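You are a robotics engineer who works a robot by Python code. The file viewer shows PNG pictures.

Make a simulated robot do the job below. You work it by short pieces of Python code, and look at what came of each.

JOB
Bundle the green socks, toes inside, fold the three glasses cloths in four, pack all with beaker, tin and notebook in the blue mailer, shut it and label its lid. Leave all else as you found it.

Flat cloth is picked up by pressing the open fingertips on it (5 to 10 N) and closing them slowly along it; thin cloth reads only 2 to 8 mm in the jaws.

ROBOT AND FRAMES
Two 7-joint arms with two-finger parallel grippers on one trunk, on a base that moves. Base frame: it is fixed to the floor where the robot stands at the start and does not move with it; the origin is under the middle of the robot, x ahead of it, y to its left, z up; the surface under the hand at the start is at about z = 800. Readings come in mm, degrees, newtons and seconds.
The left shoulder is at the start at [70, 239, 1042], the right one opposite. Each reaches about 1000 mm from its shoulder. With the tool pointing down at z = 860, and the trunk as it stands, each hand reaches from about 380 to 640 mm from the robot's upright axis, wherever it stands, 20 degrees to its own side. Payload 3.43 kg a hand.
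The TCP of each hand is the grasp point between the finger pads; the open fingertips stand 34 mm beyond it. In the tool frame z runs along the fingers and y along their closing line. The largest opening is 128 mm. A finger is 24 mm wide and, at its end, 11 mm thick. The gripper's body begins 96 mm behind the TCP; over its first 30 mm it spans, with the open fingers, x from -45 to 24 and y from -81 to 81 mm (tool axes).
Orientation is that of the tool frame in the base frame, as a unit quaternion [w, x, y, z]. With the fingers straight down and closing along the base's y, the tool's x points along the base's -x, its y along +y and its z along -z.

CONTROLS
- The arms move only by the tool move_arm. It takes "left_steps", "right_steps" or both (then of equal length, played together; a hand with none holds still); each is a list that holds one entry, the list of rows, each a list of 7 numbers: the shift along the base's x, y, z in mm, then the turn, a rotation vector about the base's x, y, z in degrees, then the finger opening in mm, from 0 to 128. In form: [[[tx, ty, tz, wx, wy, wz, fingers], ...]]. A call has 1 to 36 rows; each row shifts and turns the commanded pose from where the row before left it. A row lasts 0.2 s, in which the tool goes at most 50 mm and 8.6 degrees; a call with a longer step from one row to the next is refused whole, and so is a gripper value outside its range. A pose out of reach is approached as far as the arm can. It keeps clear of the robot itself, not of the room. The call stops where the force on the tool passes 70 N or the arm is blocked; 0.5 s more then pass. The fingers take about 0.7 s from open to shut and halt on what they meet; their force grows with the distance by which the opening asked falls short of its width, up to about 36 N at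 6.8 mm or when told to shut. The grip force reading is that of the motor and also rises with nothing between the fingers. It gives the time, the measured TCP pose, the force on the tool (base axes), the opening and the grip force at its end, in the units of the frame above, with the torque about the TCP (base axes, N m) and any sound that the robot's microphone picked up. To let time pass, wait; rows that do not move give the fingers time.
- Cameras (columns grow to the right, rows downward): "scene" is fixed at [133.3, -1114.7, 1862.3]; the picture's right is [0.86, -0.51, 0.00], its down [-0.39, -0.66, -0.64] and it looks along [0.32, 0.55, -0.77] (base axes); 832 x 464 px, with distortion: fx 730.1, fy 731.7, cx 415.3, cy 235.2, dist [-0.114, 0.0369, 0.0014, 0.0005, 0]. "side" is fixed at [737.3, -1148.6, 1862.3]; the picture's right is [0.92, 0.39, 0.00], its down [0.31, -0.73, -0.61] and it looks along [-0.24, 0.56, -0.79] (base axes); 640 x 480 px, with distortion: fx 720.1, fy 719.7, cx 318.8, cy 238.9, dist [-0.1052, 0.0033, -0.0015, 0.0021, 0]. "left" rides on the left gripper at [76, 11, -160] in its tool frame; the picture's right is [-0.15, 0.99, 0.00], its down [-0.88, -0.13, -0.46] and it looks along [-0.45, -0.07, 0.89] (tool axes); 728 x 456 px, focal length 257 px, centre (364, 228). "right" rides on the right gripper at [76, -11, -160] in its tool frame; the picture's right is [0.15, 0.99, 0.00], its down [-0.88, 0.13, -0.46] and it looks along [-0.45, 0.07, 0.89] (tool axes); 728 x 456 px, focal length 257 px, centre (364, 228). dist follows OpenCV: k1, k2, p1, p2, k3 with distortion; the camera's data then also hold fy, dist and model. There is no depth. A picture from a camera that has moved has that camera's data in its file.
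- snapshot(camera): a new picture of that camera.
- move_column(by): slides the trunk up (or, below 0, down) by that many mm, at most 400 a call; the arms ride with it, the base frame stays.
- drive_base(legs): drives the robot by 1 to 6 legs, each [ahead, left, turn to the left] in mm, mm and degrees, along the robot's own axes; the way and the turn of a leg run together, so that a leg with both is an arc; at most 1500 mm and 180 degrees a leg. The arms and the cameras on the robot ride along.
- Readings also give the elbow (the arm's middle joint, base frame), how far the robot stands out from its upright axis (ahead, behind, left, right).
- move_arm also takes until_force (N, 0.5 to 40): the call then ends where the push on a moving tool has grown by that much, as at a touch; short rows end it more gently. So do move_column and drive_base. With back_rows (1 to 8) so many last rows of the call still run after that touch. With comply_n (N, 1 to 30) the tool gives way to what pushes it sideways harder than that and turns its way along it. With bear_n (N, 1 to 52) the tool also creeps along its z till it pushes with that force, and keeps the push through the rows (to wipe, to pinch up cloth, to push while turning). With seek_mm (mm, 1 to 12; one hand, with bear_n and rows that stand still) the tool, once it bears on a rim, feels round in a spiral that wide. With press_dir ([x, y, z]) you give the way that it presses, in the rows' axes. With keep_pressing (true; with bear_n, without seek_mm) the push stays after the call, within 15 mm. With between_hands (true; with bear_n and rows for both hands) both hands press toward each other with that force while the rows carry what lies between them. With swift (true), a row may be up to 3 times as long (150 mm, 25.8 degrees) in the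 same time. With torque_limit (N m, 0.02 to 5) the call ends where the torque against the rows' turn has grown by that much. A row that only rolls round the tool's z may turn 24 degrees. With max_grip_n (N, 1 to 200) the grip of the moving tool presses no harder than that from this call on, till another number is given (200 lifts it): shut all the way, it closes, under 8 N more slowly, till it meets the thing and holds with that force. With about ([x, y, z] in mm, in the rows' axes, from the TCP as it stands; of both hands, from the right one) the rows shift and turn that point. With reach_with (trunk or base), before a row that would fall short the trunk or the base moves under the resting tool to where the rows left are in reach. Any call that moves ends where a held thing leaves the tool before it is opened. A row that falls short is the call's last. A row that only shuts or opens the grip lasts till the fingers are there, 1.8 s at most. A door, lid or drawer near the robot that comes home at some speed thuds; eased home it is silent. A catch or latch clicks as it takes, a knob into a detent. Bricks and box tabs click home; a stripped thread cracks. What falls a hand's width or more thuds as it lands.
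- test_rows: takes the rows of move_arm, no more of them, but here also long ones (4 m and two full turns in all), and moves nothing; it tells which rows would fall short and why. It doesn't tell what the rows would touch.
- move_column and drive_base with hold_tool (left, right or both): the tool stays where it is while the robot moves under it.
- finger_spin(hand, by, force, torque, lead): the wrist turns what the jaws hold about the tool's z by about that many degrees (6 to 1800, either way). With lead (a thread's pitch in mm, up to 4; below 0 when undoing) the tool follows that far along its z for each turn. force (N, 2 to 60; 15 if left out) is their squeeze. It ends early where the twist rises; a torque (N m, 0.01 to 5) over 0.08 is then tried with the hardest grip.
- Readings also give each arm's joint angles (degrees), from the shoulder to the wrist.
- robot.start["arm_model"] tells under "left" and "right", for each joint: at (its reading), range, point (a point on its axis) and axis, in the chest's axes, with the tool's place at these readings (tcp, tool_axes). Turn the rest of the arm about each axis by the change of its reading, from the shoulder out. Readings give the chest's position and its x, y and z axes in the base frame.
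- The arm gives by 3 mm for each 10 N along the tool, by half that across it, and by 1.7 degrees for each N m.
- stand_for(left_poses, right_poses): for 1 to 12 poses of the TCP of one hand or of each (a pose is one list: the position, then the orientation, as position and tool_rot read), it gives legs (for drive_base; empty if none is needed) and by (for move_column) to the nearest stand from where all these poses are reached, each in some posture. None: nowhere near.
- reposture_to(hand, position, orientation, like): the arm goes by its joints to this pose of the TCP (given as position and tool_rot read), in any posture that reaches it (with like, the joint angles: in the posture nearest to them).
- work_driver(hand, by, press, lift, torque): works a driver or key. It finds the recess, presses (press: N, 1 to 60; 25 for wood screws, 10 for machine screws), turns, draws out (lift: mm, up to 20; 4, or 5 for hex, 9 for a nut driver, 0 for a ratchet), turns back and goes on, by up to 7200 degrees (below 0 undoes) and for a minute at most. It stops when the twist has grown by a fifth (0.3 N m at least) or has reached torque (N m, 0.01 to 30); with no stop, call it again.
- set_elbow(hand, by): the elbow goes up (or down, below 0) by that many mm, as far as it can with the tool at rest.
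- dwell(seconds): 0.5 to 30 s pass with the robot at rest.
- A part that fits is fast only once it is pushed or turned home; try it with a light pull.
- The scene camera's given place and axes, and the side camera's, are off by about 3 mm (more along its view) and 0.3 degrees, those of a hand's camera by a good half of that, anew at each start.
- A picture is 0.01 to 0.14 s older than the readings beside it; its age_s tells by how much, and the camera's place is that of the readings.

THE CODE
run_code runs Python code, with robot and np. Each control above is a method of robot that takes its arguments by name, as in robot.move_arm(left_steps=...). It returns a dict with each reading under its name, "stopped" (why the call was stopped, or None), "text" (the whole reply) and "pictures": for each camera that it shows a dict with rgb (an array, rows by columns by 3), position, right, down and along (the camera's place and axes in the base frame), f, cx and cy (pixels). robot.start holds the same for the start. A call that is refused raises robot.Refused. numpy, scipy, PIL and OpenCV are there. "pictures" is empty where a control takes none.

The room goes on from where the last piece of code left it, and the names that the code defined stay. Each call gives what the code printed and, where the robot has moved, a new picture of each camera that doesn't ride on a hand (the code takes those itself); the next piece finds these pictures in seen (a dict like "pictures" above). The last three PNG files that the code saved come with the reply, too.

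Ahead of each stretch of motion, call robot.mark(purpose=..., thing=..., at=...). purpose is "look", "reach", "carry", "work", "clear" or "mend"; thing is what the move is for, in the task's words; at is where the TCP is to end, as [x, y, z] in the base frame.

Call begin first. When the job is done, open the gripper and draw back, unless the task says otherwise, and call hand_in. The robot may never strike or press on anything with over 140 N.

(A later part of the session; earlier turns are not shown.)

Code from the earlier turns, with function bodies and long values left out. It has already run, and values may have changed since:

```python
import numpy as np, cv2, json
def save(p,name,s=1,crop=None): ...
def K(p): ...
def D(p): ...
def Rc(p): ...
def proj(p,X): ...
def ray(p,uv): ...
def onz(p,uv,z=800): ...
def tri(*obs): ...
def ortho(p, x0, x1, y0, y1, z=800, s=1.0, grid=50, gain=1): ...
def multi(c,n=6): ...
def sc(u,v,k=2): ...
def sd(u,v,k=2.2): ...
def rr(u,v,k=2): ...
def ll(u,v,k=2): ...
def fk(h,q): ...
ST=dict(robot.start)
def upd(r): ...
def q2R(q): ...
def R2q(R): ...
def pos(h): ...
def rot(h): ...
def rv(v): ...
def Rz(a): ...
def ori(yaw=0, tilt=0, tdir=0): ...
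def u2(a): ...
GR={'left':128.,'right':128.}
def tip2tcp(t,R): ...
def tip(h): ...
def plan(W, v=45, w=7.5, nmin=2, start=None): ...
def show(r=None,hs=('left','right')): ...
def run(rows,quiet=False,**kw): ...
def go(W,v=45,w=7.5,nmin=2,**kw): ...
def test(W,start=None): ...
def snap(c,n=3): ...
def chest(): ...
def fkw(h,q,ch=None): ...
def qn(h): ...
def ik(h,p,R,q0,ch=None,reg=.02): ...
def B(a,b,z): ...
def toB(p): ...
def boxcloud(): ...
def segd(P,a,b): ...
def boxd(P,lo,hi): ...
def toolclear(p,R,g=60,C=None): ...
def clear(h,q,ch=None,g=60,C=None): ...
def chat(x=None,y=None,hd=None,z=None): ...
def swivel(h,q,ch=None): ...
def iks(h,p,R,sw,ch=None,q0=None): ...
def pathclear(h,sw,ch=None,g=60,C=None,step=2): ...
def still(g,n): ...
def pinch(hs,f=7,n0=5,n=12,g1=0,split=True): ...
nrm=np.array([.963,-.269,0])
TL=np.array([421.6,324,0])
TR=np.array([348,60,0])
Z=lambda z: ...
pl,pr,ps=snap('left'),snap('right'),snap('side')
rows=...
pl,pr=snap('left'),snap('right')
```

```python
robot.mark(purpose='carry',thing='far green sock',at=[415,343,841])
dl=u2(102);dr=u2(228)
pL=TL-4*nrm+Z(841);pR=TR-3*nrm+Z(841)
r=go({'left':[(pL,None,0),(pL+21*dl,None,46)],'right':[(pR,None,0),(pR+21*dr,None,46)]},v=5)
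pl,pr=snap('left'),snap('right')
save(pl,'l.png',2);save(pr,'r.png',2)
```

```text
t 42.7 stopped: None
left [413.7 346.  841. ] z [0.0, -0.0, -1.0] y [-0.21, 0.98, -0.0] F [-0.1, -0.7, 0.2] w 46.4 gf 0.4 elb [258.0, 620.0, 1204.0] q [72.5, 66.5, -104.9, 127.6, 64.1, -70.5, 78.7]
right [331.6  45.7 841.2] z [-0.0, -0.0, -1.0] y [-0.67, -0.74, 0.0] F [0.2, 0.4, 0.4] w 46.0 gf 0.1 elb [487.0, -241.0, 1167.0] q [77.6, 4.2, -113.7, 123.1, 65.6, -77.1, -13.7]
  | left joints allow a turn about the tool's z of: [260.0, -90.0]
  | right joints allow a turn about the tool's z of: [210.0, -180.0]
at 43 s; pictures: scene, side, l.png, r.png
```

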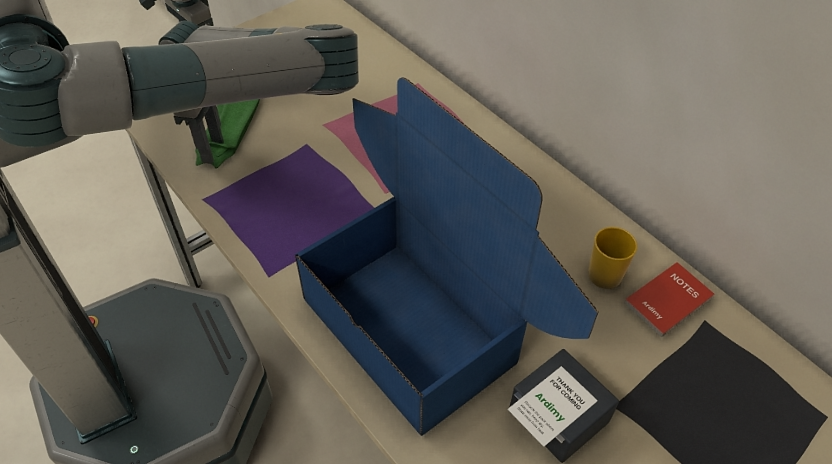

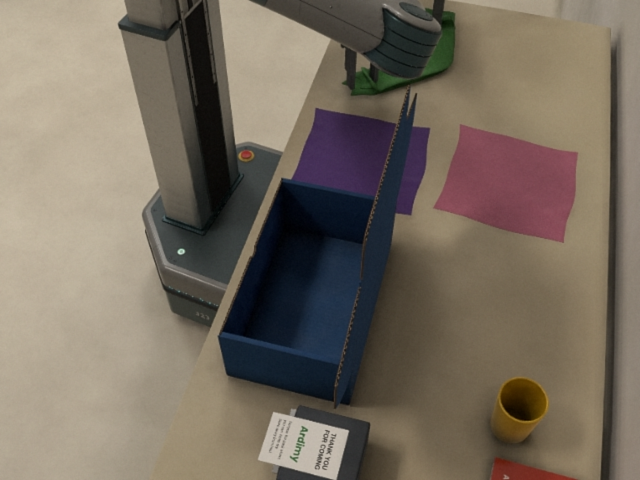

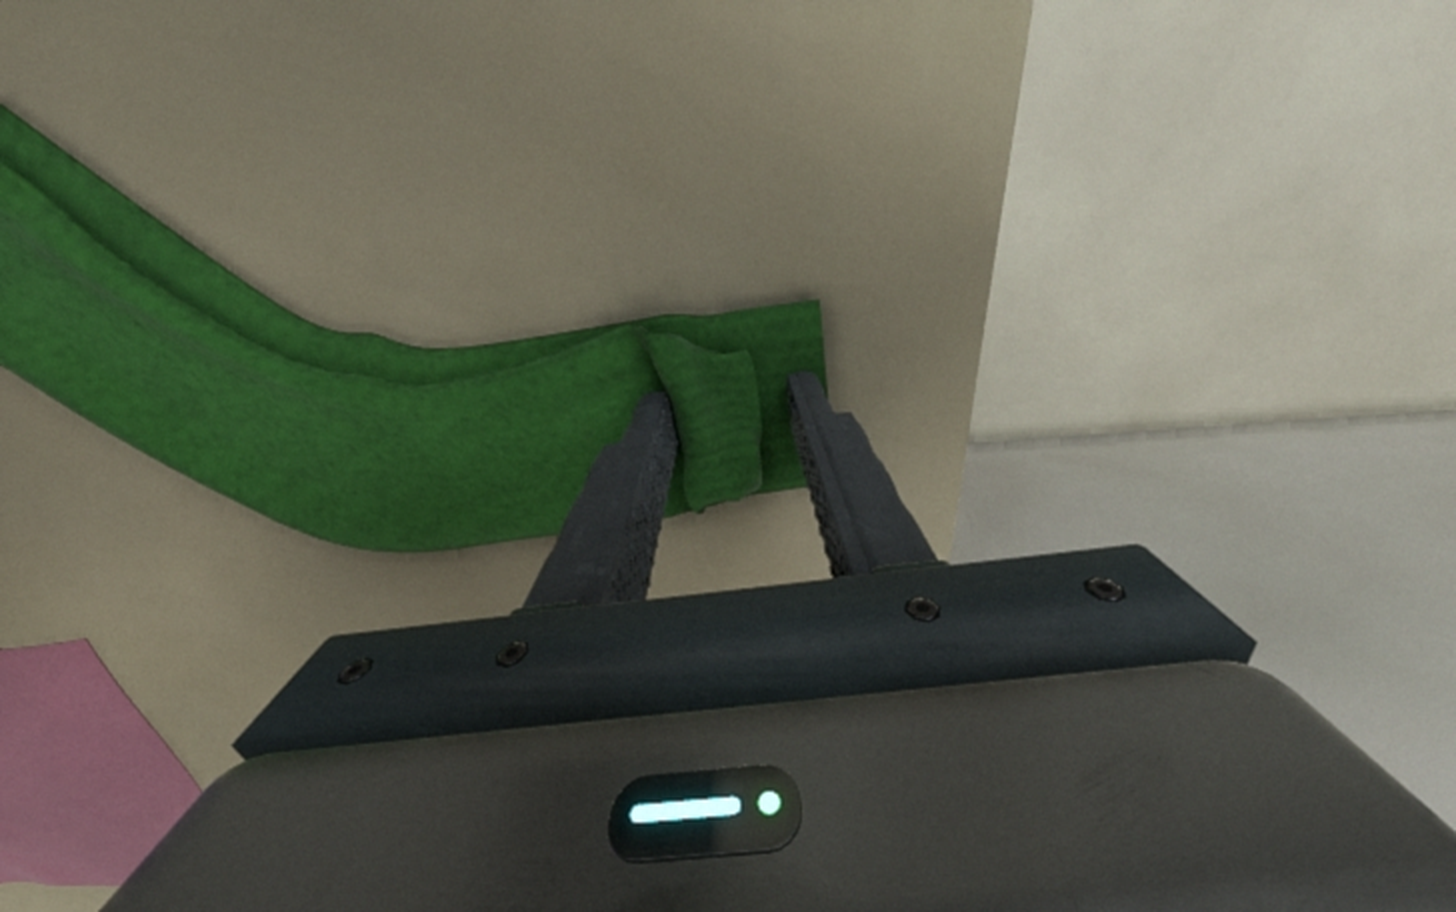

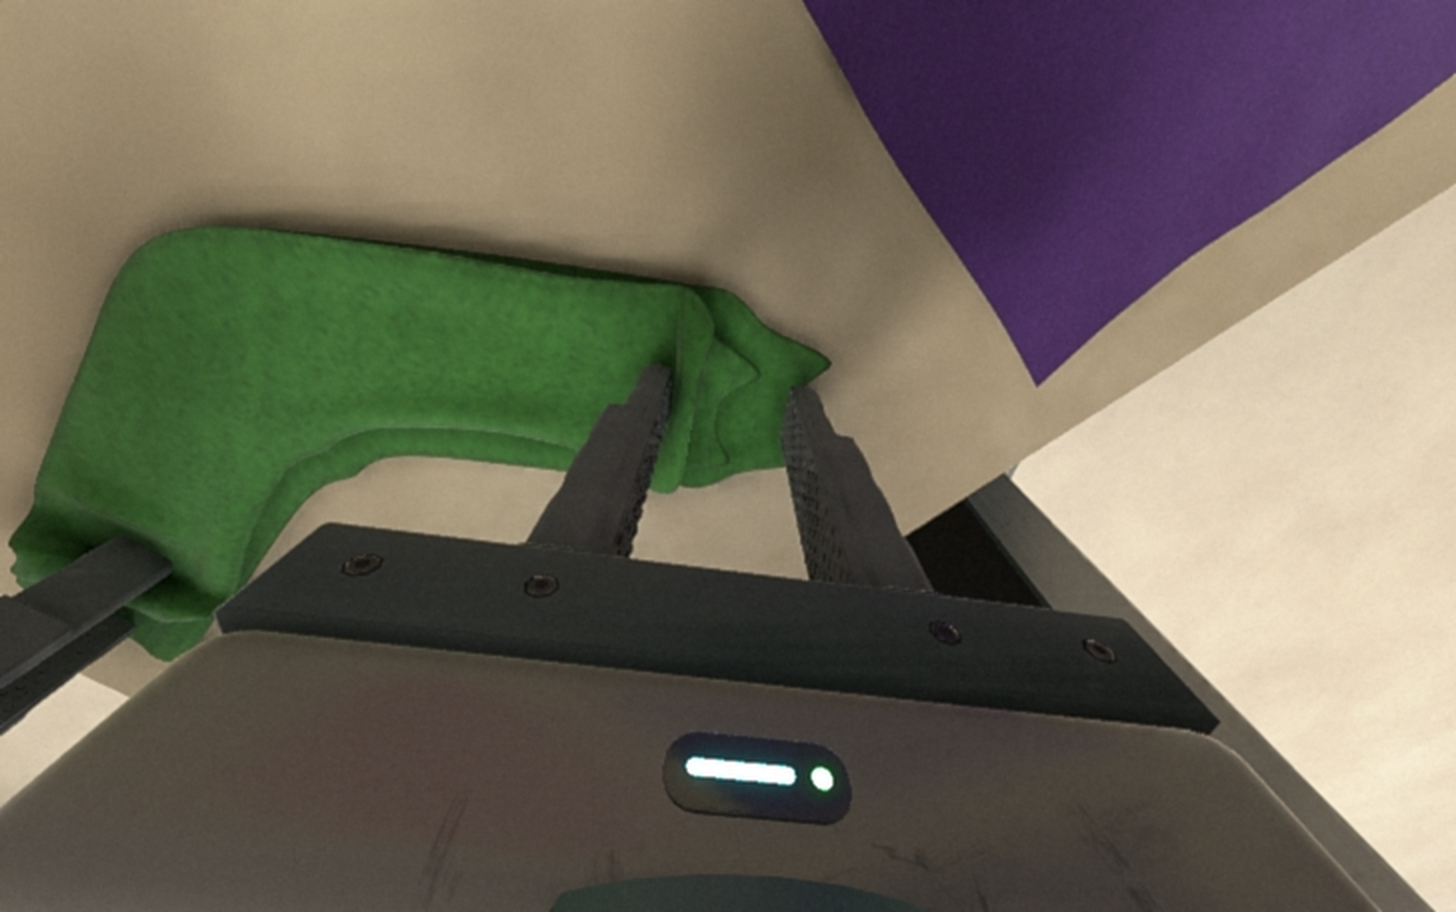

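```python
def pinch2(dirs,f=7,n0=4,n=10,gend=8,extra=3):
    # close while shifting so that the finger on the side 'dirs' stays where it is
    rows={}
    for h,d in dirs.items():
        g0=GR[h];gs=np.linspace(g0,gend,n+1)[1:];st=np.array(d,float)*(g0-gend)/2/n
        rows[h]=still(g0,n0)+[[*map(float,st),0,0,0,float(g)] for g in gs]+still(0,extra)
    r=run(rows,bear_n=f)
    if r['stopped'] and 'left the tool' in r['stopped']: r=run({h:still(0,3) for h in dirs})
    return r
robot.mark(purpose='work',thing='green socks',at=[346,61,839])
r=pinch2({'left':-dl,'right':-dr},f=8,gend=10)
pl,pr=snap('left'),snap('right')
save(pl,'l.png',2);save(pr,'r.png',2)
```

```text
t 46.8 stopped: None
left [417.8 327.8 838. ] z [0.0, -0.0, -1.0] y [-0.21, 0.98, -0.0] F [-1.5, 1.1, 8.2] w 7.8 gf 22.7 elb [274.0, 610.0, 1196.0] q [71.7, 63.7, -104.2, 127.3, 63.6, -71.3, 81.1]
right [342.4  57.8 837.5] z [0.01, 0.0, -1.0] y [-0.67, -0.75, -0.01] F [-0.8, -0.7, 7.5] w 3.8 gf 36.0 elb [486.0, -235.0, 1166.0] q [77.4, 3.4, -113.3, 120.2, 66.0, -76.4, -15.8]
  | left_mean force: [-1.09, 0.77, 7.43]
  | right_mean force: [-0.93, -0.91, 7.53]
  | left joints allow a turn about the tool's z of: [260.0, -90.0]
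  | right joints allow a turn about the tool's z of: [210.0, -170.0]
at 47 s; pictures: scene, side, l.png, r.png
```

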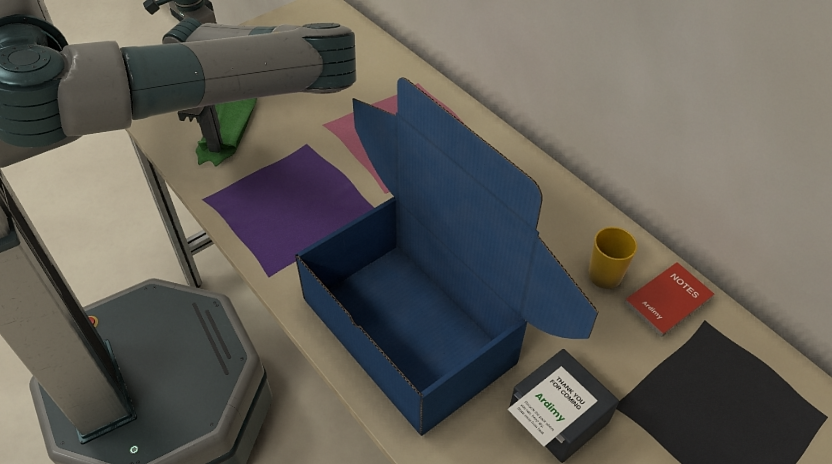

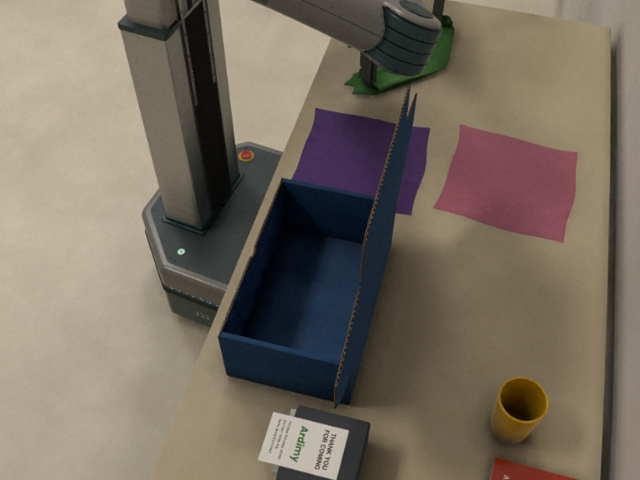

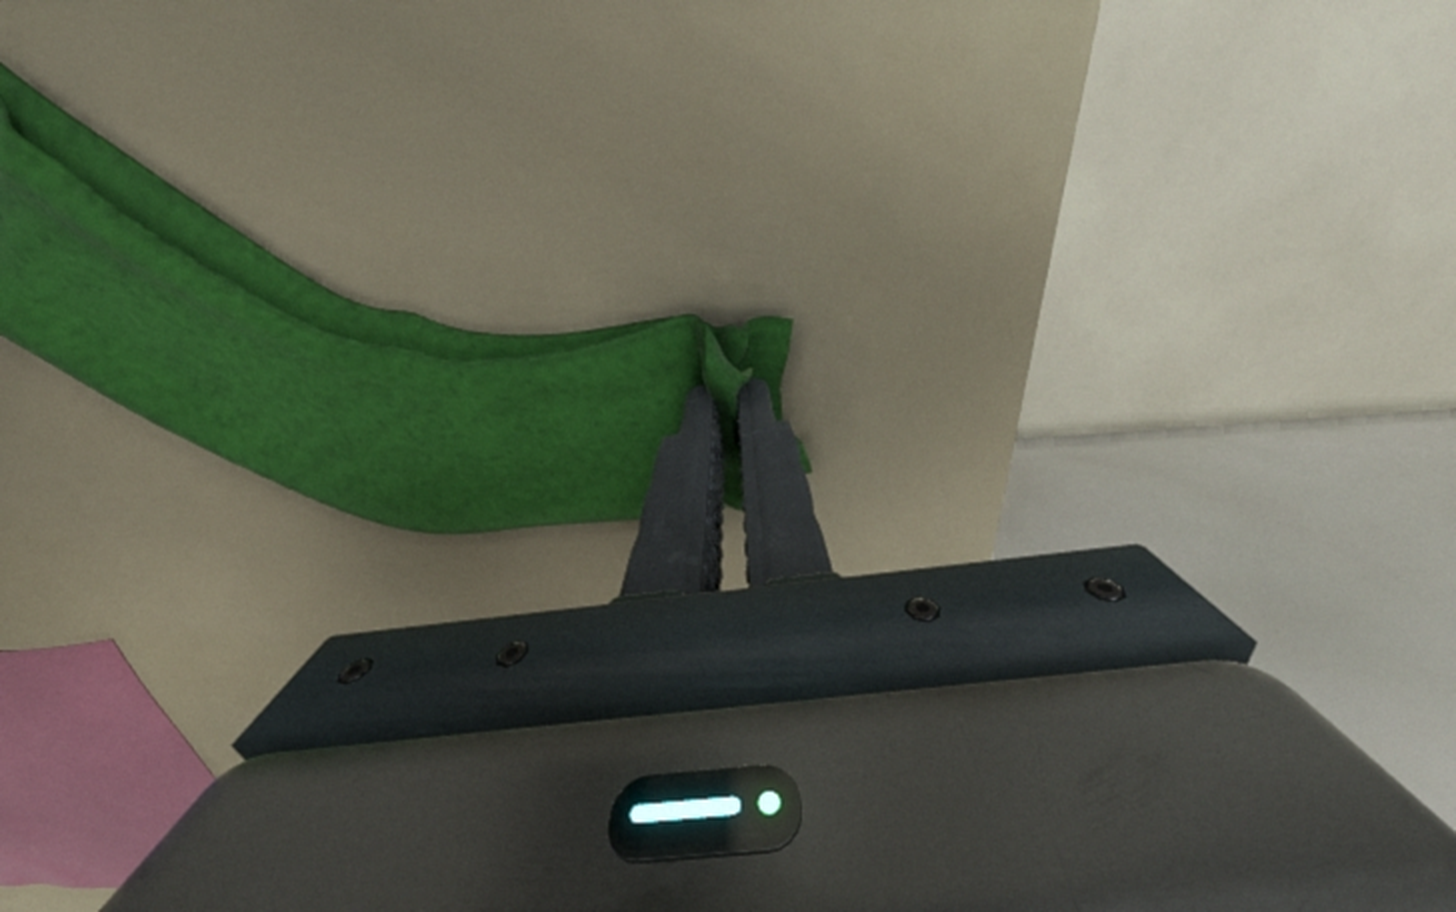

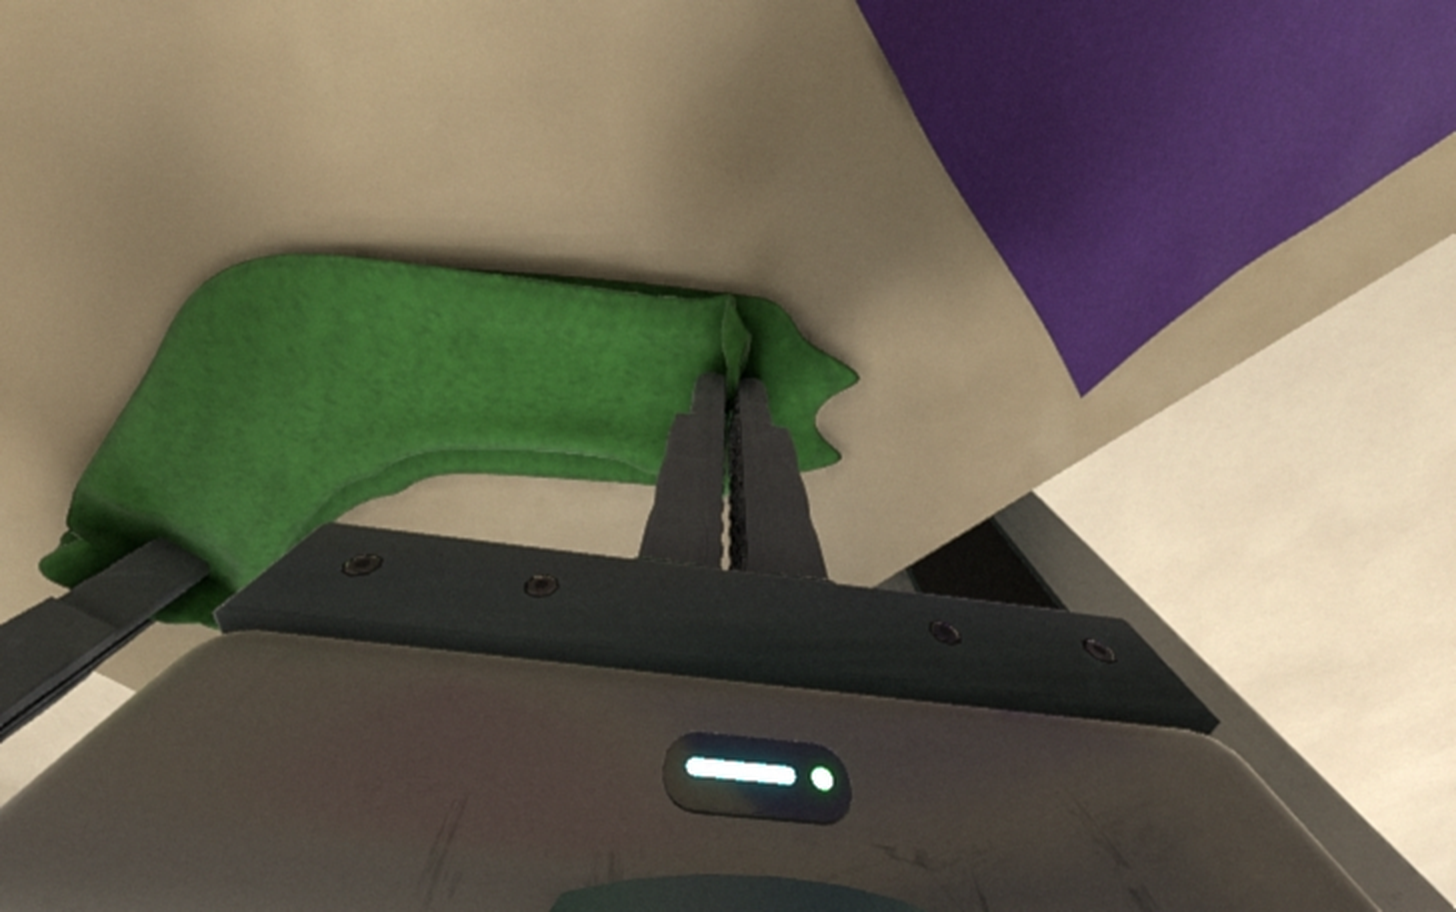

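```python
im=ortho(pr,270,420,-30,130,z=803,s=5,grid=10);save(im,'o.png')
for uv in[(858,377),(817,415),(841,457)]:
    X=onz(pr,(uv[0]/2,uv[1]/2),803);print(X,(X-pos('right'))@dr,(X-pos('right'))@u2(138))
print(rot('right').round(3).tolist())
```

```text
[324.7   7.4 803. ] 49.27023879329425 -20.586798492888068
[319.4  28.7 803. ] 37.001916601639266 -2.4006506662603146
[297.   29.5 803. ] 51.42806063360778 14.843181925233
[[0.745, -0.667, 0.005], [-0.667, -0.745, 0.002], [0.002, -0.005, -1.0]]
at 47 s; pictures: o.png
```

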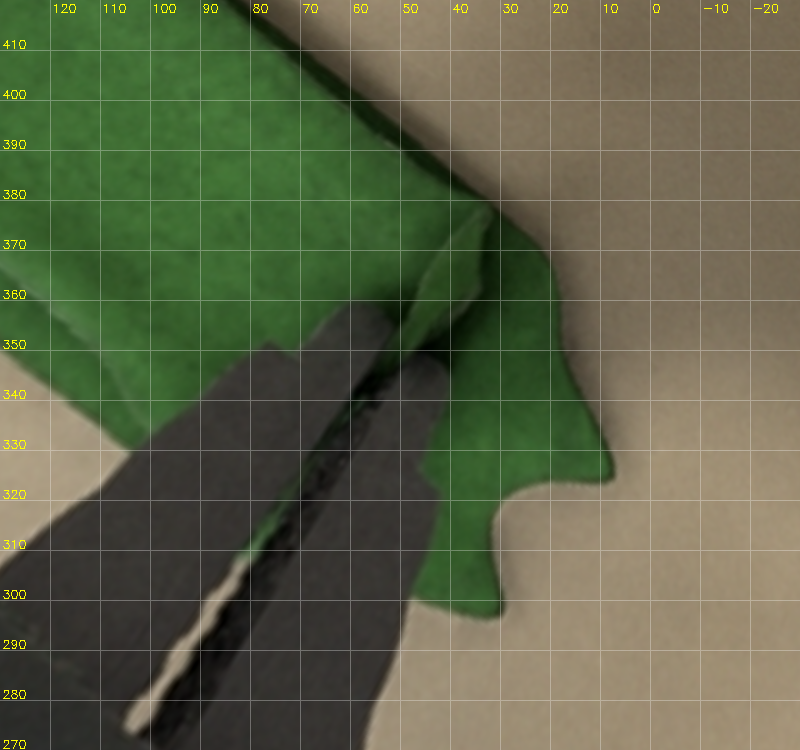

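```python
robot.mark(purpose='mend',thing='green socks',at=[352,70,838])
t0=tip('right');t0[2]=0
R1=ori(138,2.5,48)
c=t0+2*dr-2*u2(138)
r=go({'right':[(tip2tcp(t0+Z(811),rot('right')),None,14),(tip2tcp(c+Z(811),R1),R1,42),(tip2tcp(c+Z(806),R1),R1,42)]},v=6)
pr=snap('right');save(pr,'r0.png',2)
r=pinch2({'right':-dr},f=10,n0=5,gend=10)
pr=snap('right');save(pr,'r.png',2)
```

```text
t 48.1 stopped: None
right [342.4  54.5 837.6] z [0.02, 0.03, -1.0] y [-0.67, -0.74, -0.04] F [-0.2, -0.3, 1.0] w 41.6 gf 0.0 elb [486.0, -244.0, 1164.0] q [77.1, 4.6, -113.5, 121.9, 63.3, -76.0, -14.3]
  | right joints allow a turn about the tool's z of: [210.0, -180.0]
t 52.1 stopped: None
right [353.4  66.  837.1] z [0.02, 0.03, -1.0] y [-0.67, -0.74, -0.04] F [-1.7, -0.7, 9.7] w 6.1 gf 24.0 elb [486.0, -236.0, 1166.0] q [77.4, 3.6, -112.9, 119.2, 64.5, -75.5, -16.5]
  | left_mean force: [-1.21, 0.89, 7.88]
  | right_mean force: [-1.79, -1.15, 9.48]
  | right joints allow a turn about the tool's z of: [210.0, -180.0]
at 52 s; pictures: scene, side, r0.png, r.png
```

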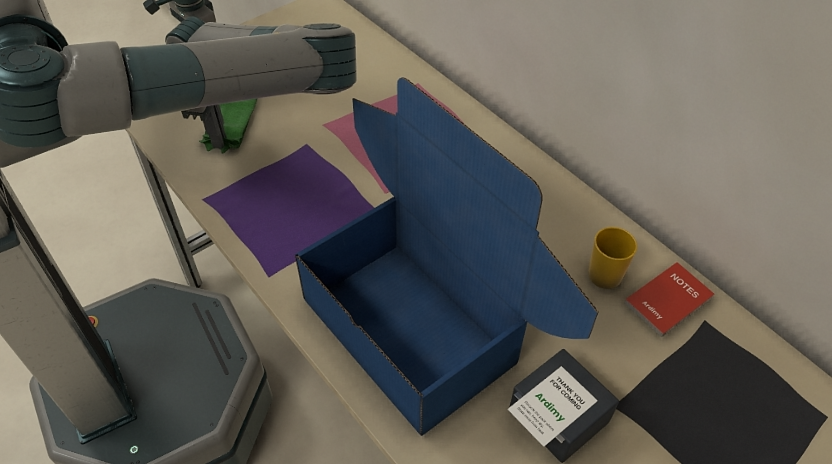

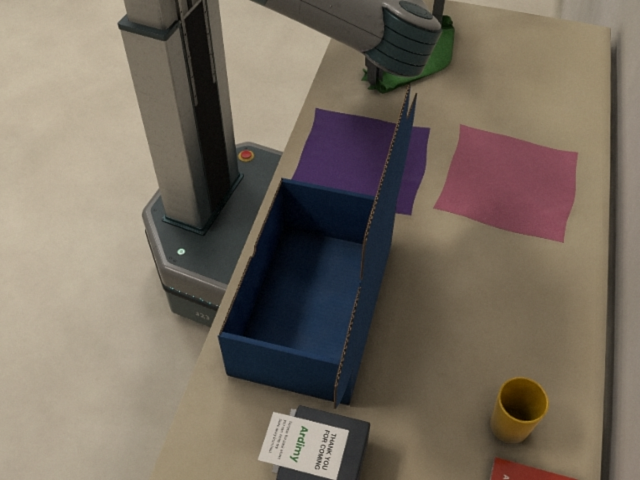

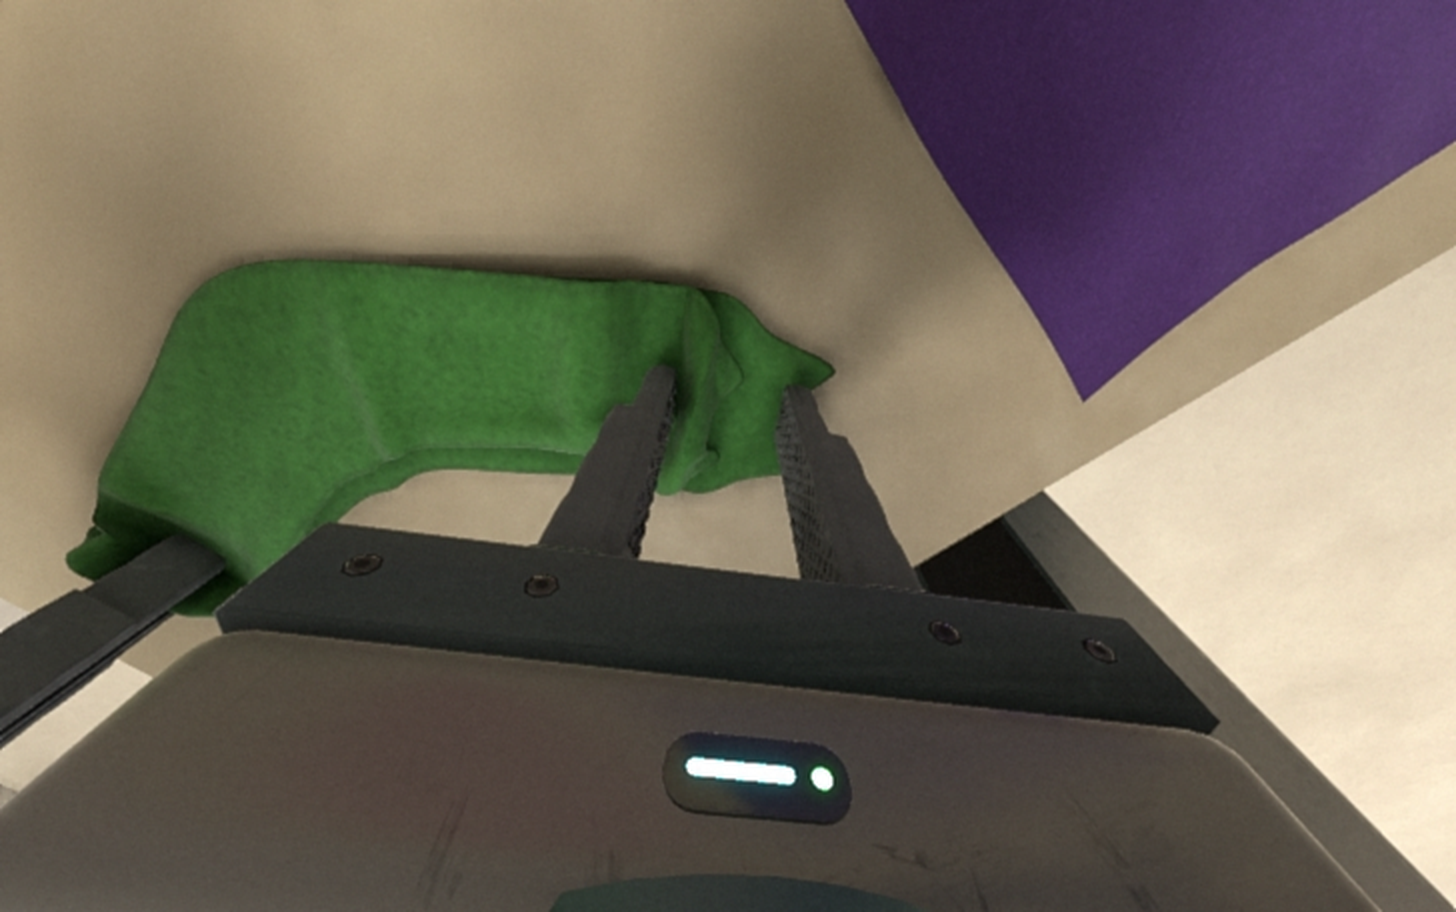

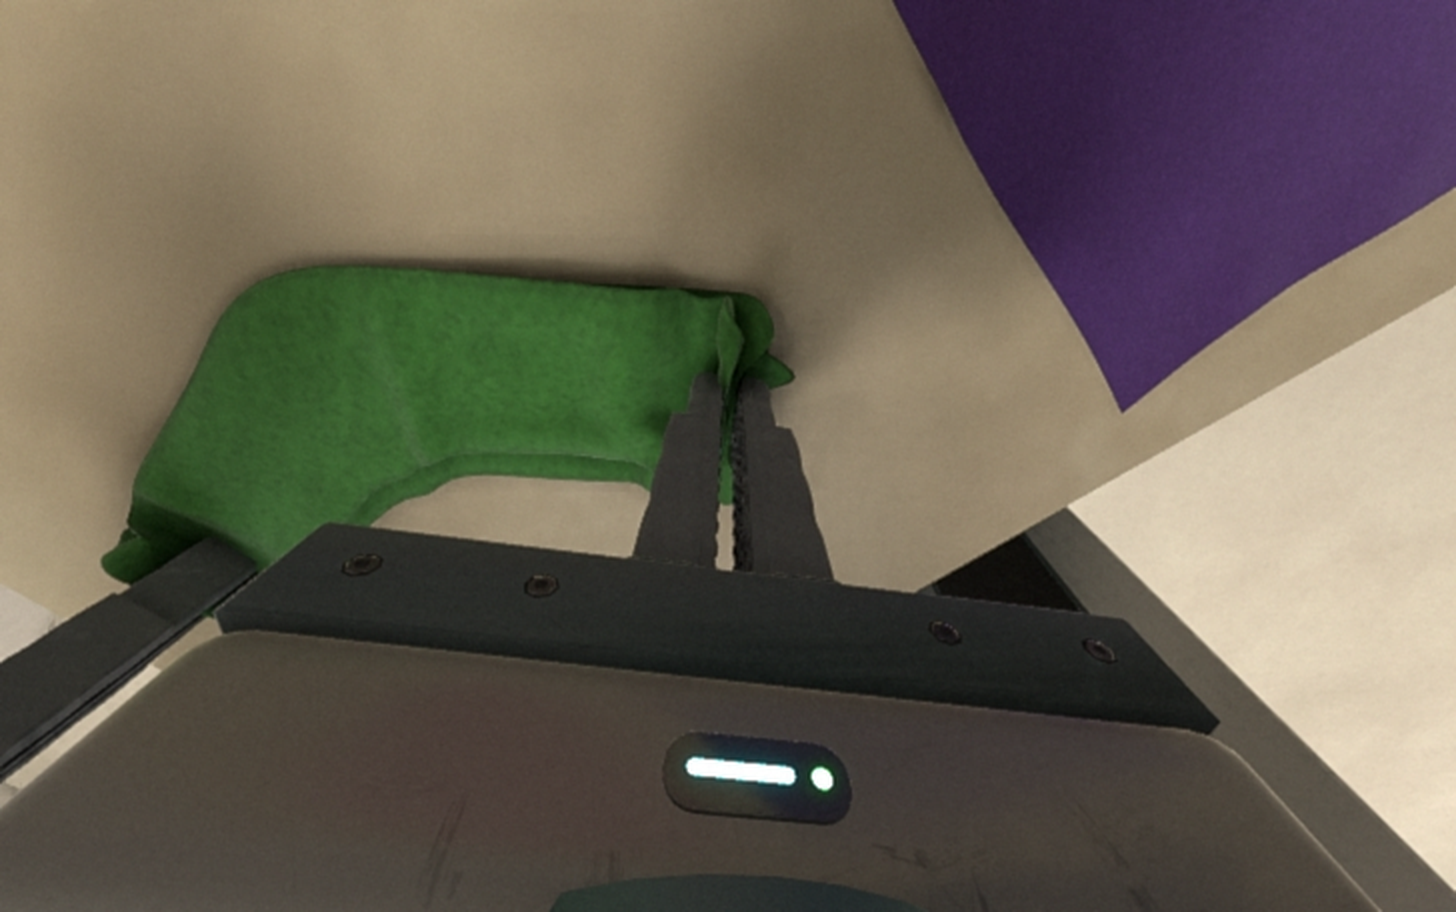

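```python
LAST={'stopped':None}
def cmdpos(h):
    R=rot(h);F=np.array(ST[h+'_wrist_force'],float)
    if np.linalg.norm(F)<2.5: return pos(h)
    return pos(h)-R@(np.array([.15,.15,.3])*(R.T@F))
def starts(hs=('left','right')): return {h:(cmdpos(h),rot(h),GR[h]) for h in hs}
def T(t,R,g=None): return (tip2tcp(t,R),R,g)
def go(W,v=45,w=7.5,nmin=2,**kw): return run(plan(W,v,w,nmin,starts()),**kw)
tl=tip('left');tl[2]=0
robot.mark(purpose='work',thing='green socks',at=[444,203,852])
W={'right':[T([366,82,845],ori(140)),T([402,132,878],ori(148)),T([434,182,858],ori(156)),T([444,203,820],ori(158))],
   'left':[T(tl+Z(811),ori(12,8,282)),T(tl+Z(814),ori(12,20,282)),T(tl+Z(814),ori(12,28,282)),T(tl+Z(814),ori(12,28,282))]}
test(W)
rows=plan(W,22,7.5,2,starts());pathclear('right',8)
r=run(rows)
pl,pr=snap('left'),snap('right')
save(pl,'l.png',2);save(pr,'r.png',2);save(snap('scene'),'s.png',5,(140,0,380,180))
```

```text
every row is in reach
right sw 8 min ('upper', 43) row 0 of 13 maxerr 0.0 qend [  80.5  -11.9 -108.8   86.5   81.4  -72.6  -56.8]
t 55.2 stopped: None
right [443.7 203.3 853.2] z [0.0, -0.0, -1.0] y [-0.38, -0.93, 0.0] F [-0.7, -0.4, 0.1] w 6.1 gf 23.7 elb [475.0, -121.0, 1189.0] q [79.8, -11.8, -107.8, 87.2, 80.2, -73.9, -55.9]
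left [414.1 343.3 843.6] z [0.1, -0.45, -0.89] y [-0.18, 0.87, -0.46] F [-0.2, -0.9, -0.6] w 7.6 gf 21.9 elb [174.0, 653.0, 1218.0] q [65.7, 78.5, -101.5, 121.7, 85.0, -40.3, 49.1]
  | left joints allow a turn about the tool's z of: [220.0, -120.0]
  | right joints allow a turn about the tool's z of: [250.0, -110.0]
at 55 s; pictures: scene, side, l.png, r.png, s.png
```

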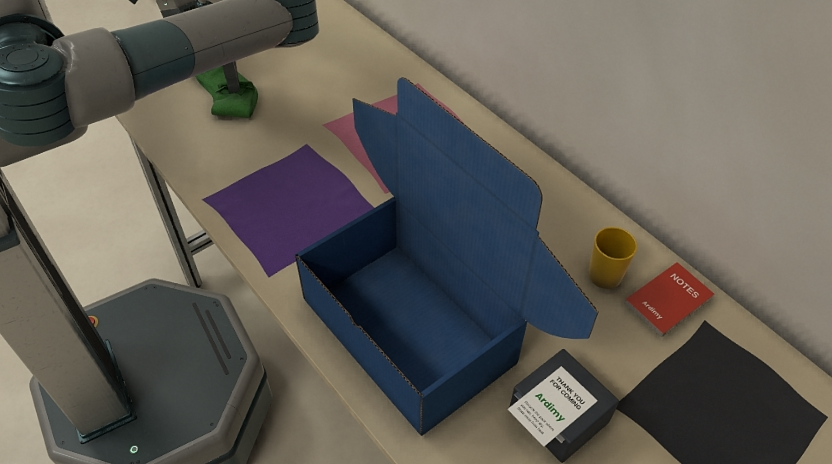

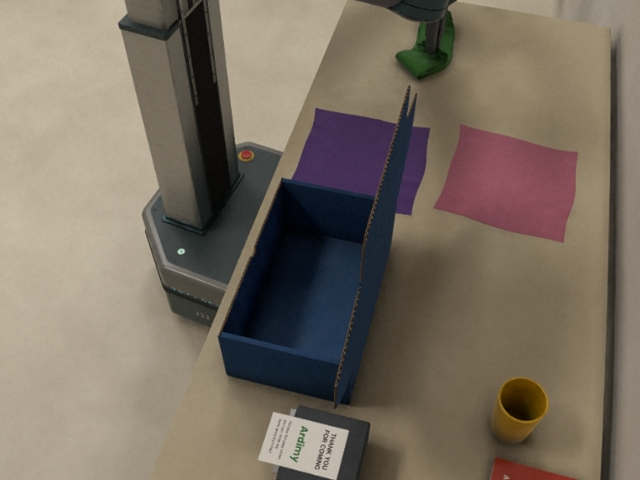

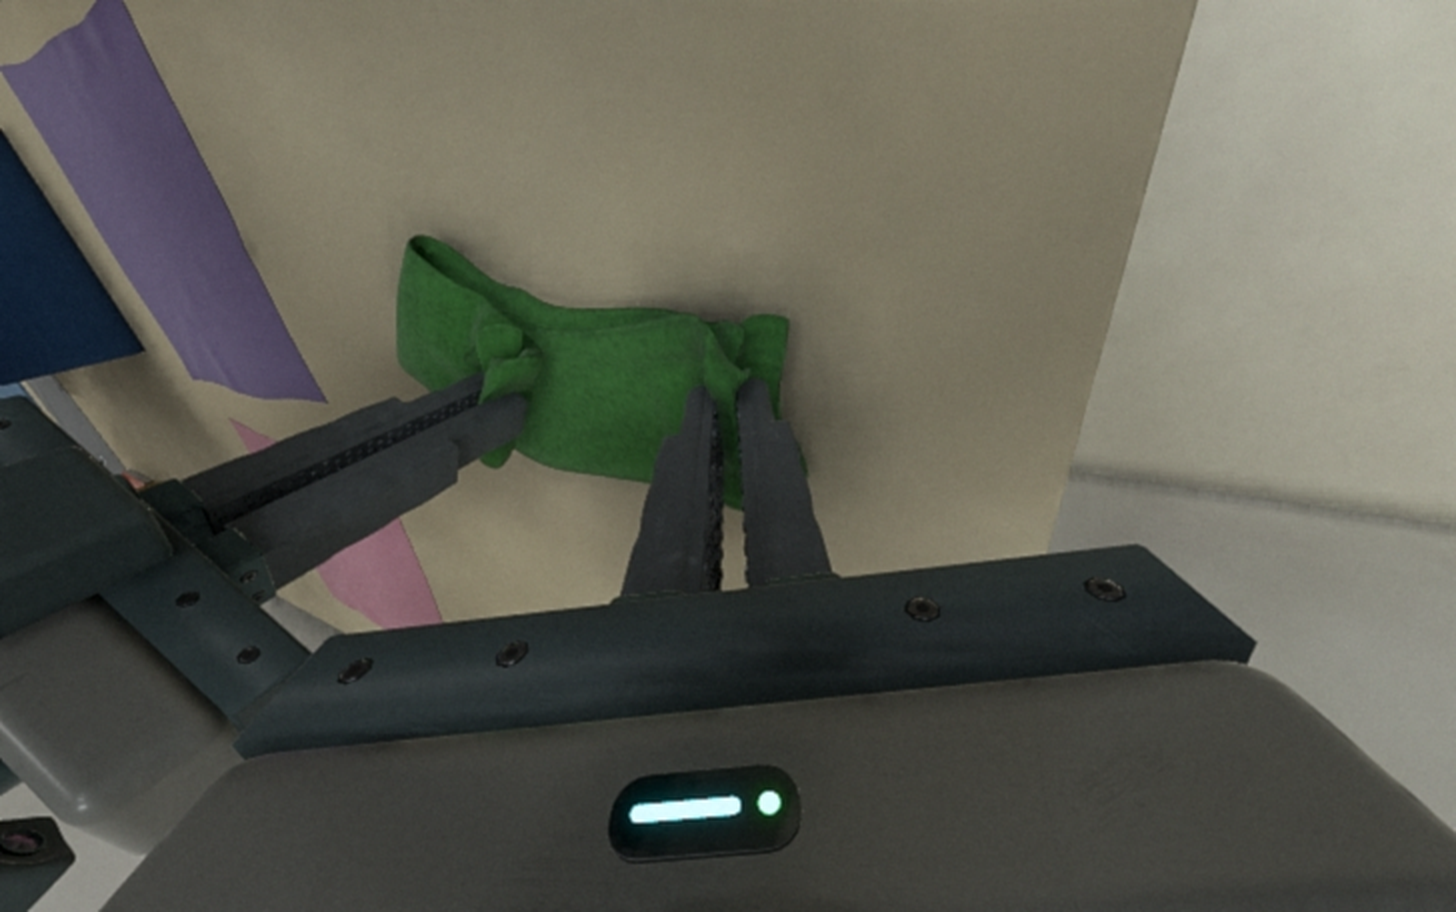

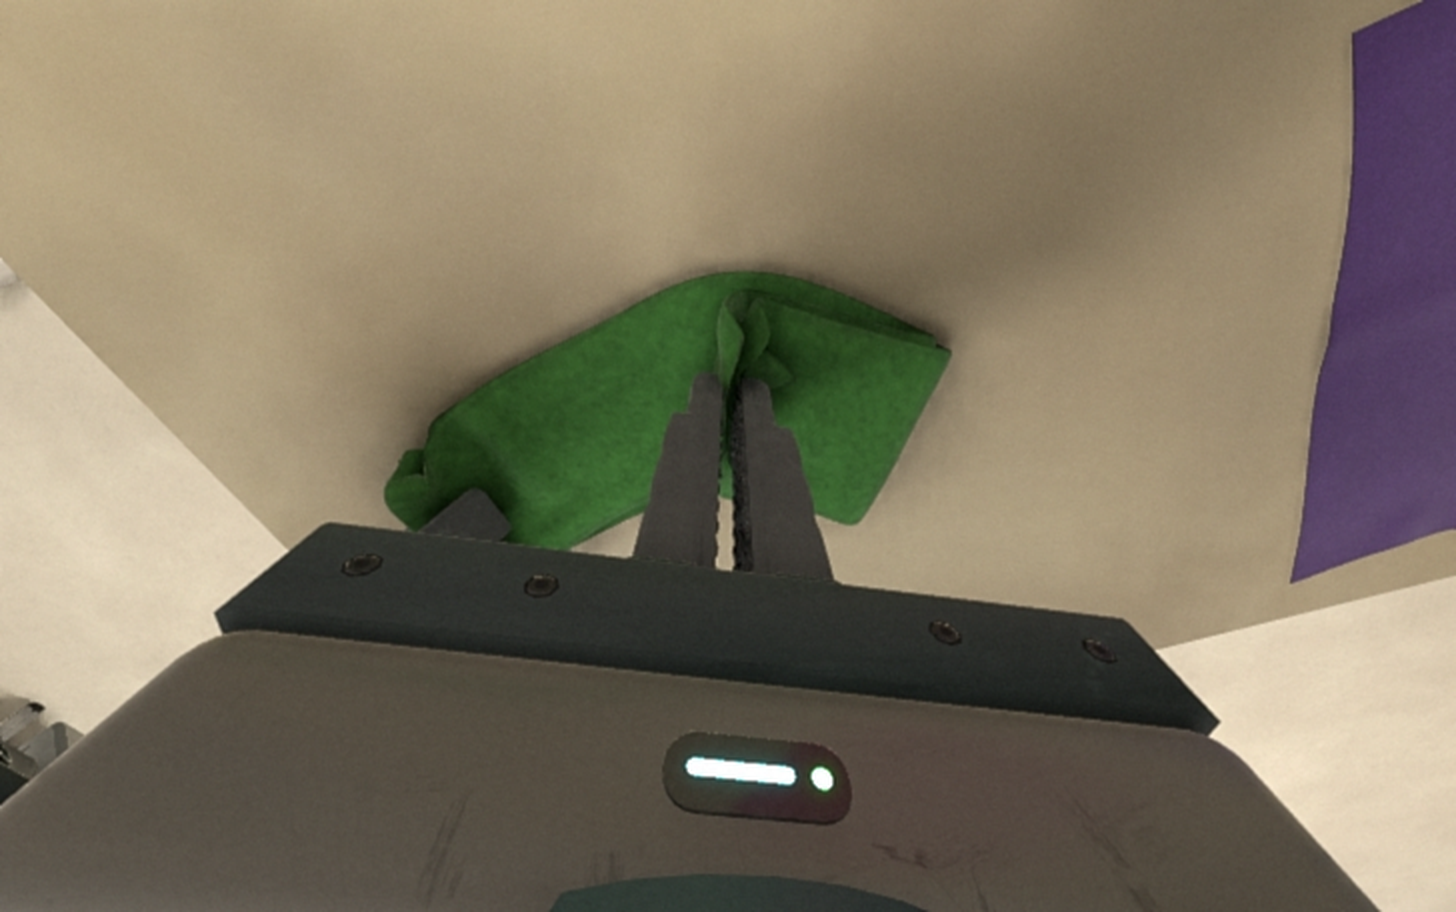

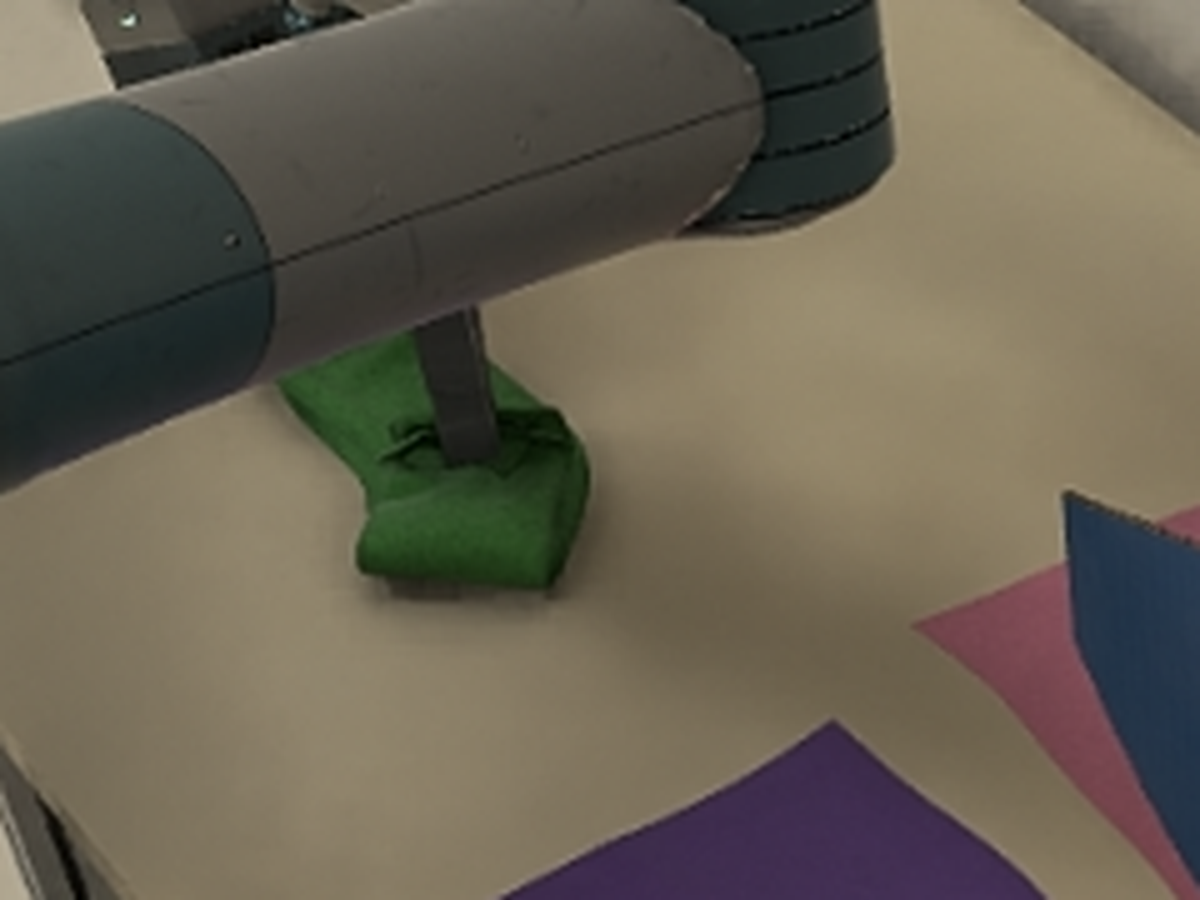

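```python
robot.mark(purpose='clear',thing='green socks',at=[441,197,900])
r=go({'right':[T([441,197,814],ori(158),0),T([441,197,815],ori(158),24)]},v=4,quiet=True)
W={'right':[T([441,195,862],ori(158),26),T([410,90,900],ori(125),30)]}
r=go(W,v=40,quiet=True)
robot.mark(purpose='work',thing='green socks',at=[416,128,862])
W={'right':[T([385,10,905],ori(95),34),T([360,-70,905],ori(65),34),T([340,-130,900],ori(35),34),T([322,-172,890],ori(8),34)],
   'left':[T([422,305,855],ori(10,20,282)),T([433,243,886],ori(3,3,282)),T([428,175,868],ori(-7,14,80)),T([419,141,830],ori(-13,25,77))]}
test(W)
rows=plan(W,35,8,2,starts());pathclear('right',8)
r=run(rows)
pl,pr=snap('left'),snap('right')
save(pl,'l.png',2);save(pr,'r.png',2);save(snap('side'),'s.png',6,(340,0,520,130))
```

```text
right hand would fall short: row 3, 4 (row 3: joint 4 at its end (1 is at the shoulder); short by 7.0 mm and 3.0 degrees; the last pose is in reach with the trunk moved by 100.0 mm; with reach_with the robot looks for a place from which the rows are in reach)
right sw 8 min ('fore', 17) row 6 of 17 maxerr 32.2 qend [  81.3   40.8 -107.1  142.    71.5  -81.3   95.3]
t 62.3 stopped: None
right [ 343.3 -125.8  933.7] z [-0.0, -0.0, -1.0] y [-0.61, 0.79, -0.0] F [0.0, -0.3, 0.0] w 33.0 gf 0.0 elb [440.0, -446.0, 1201.0] q [80.0, 33.0, -102.0, 144.3, 70.8, -87.2, 75.1]
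left [426.6 164.1 899.4] z [0.05, 0.24, -0.97] y [0.12, 0.96, 0.25] F [0.4, -0.2, 0.4] w 7.3 gf 21.6 elb [445.0, 436.0, 1200.0] q [80.4, 31.4, -105.5, 129.7, 70.1, -94.2, 93.9]
  | right hand out of reach, approached as far as the arm can: row 12 (row 12: joint 4 at its end (1 is at the shoulder); short by 9.0 mm and 4.0 degrees)
  | left joints allow a turn about the tool's z of: [280.0, -80.0]
  | right joints allow a turn about the tool's z of: [100.0, -270.0]
at 62 s; pictures: scene, side, l.png, r.png, s.png
```

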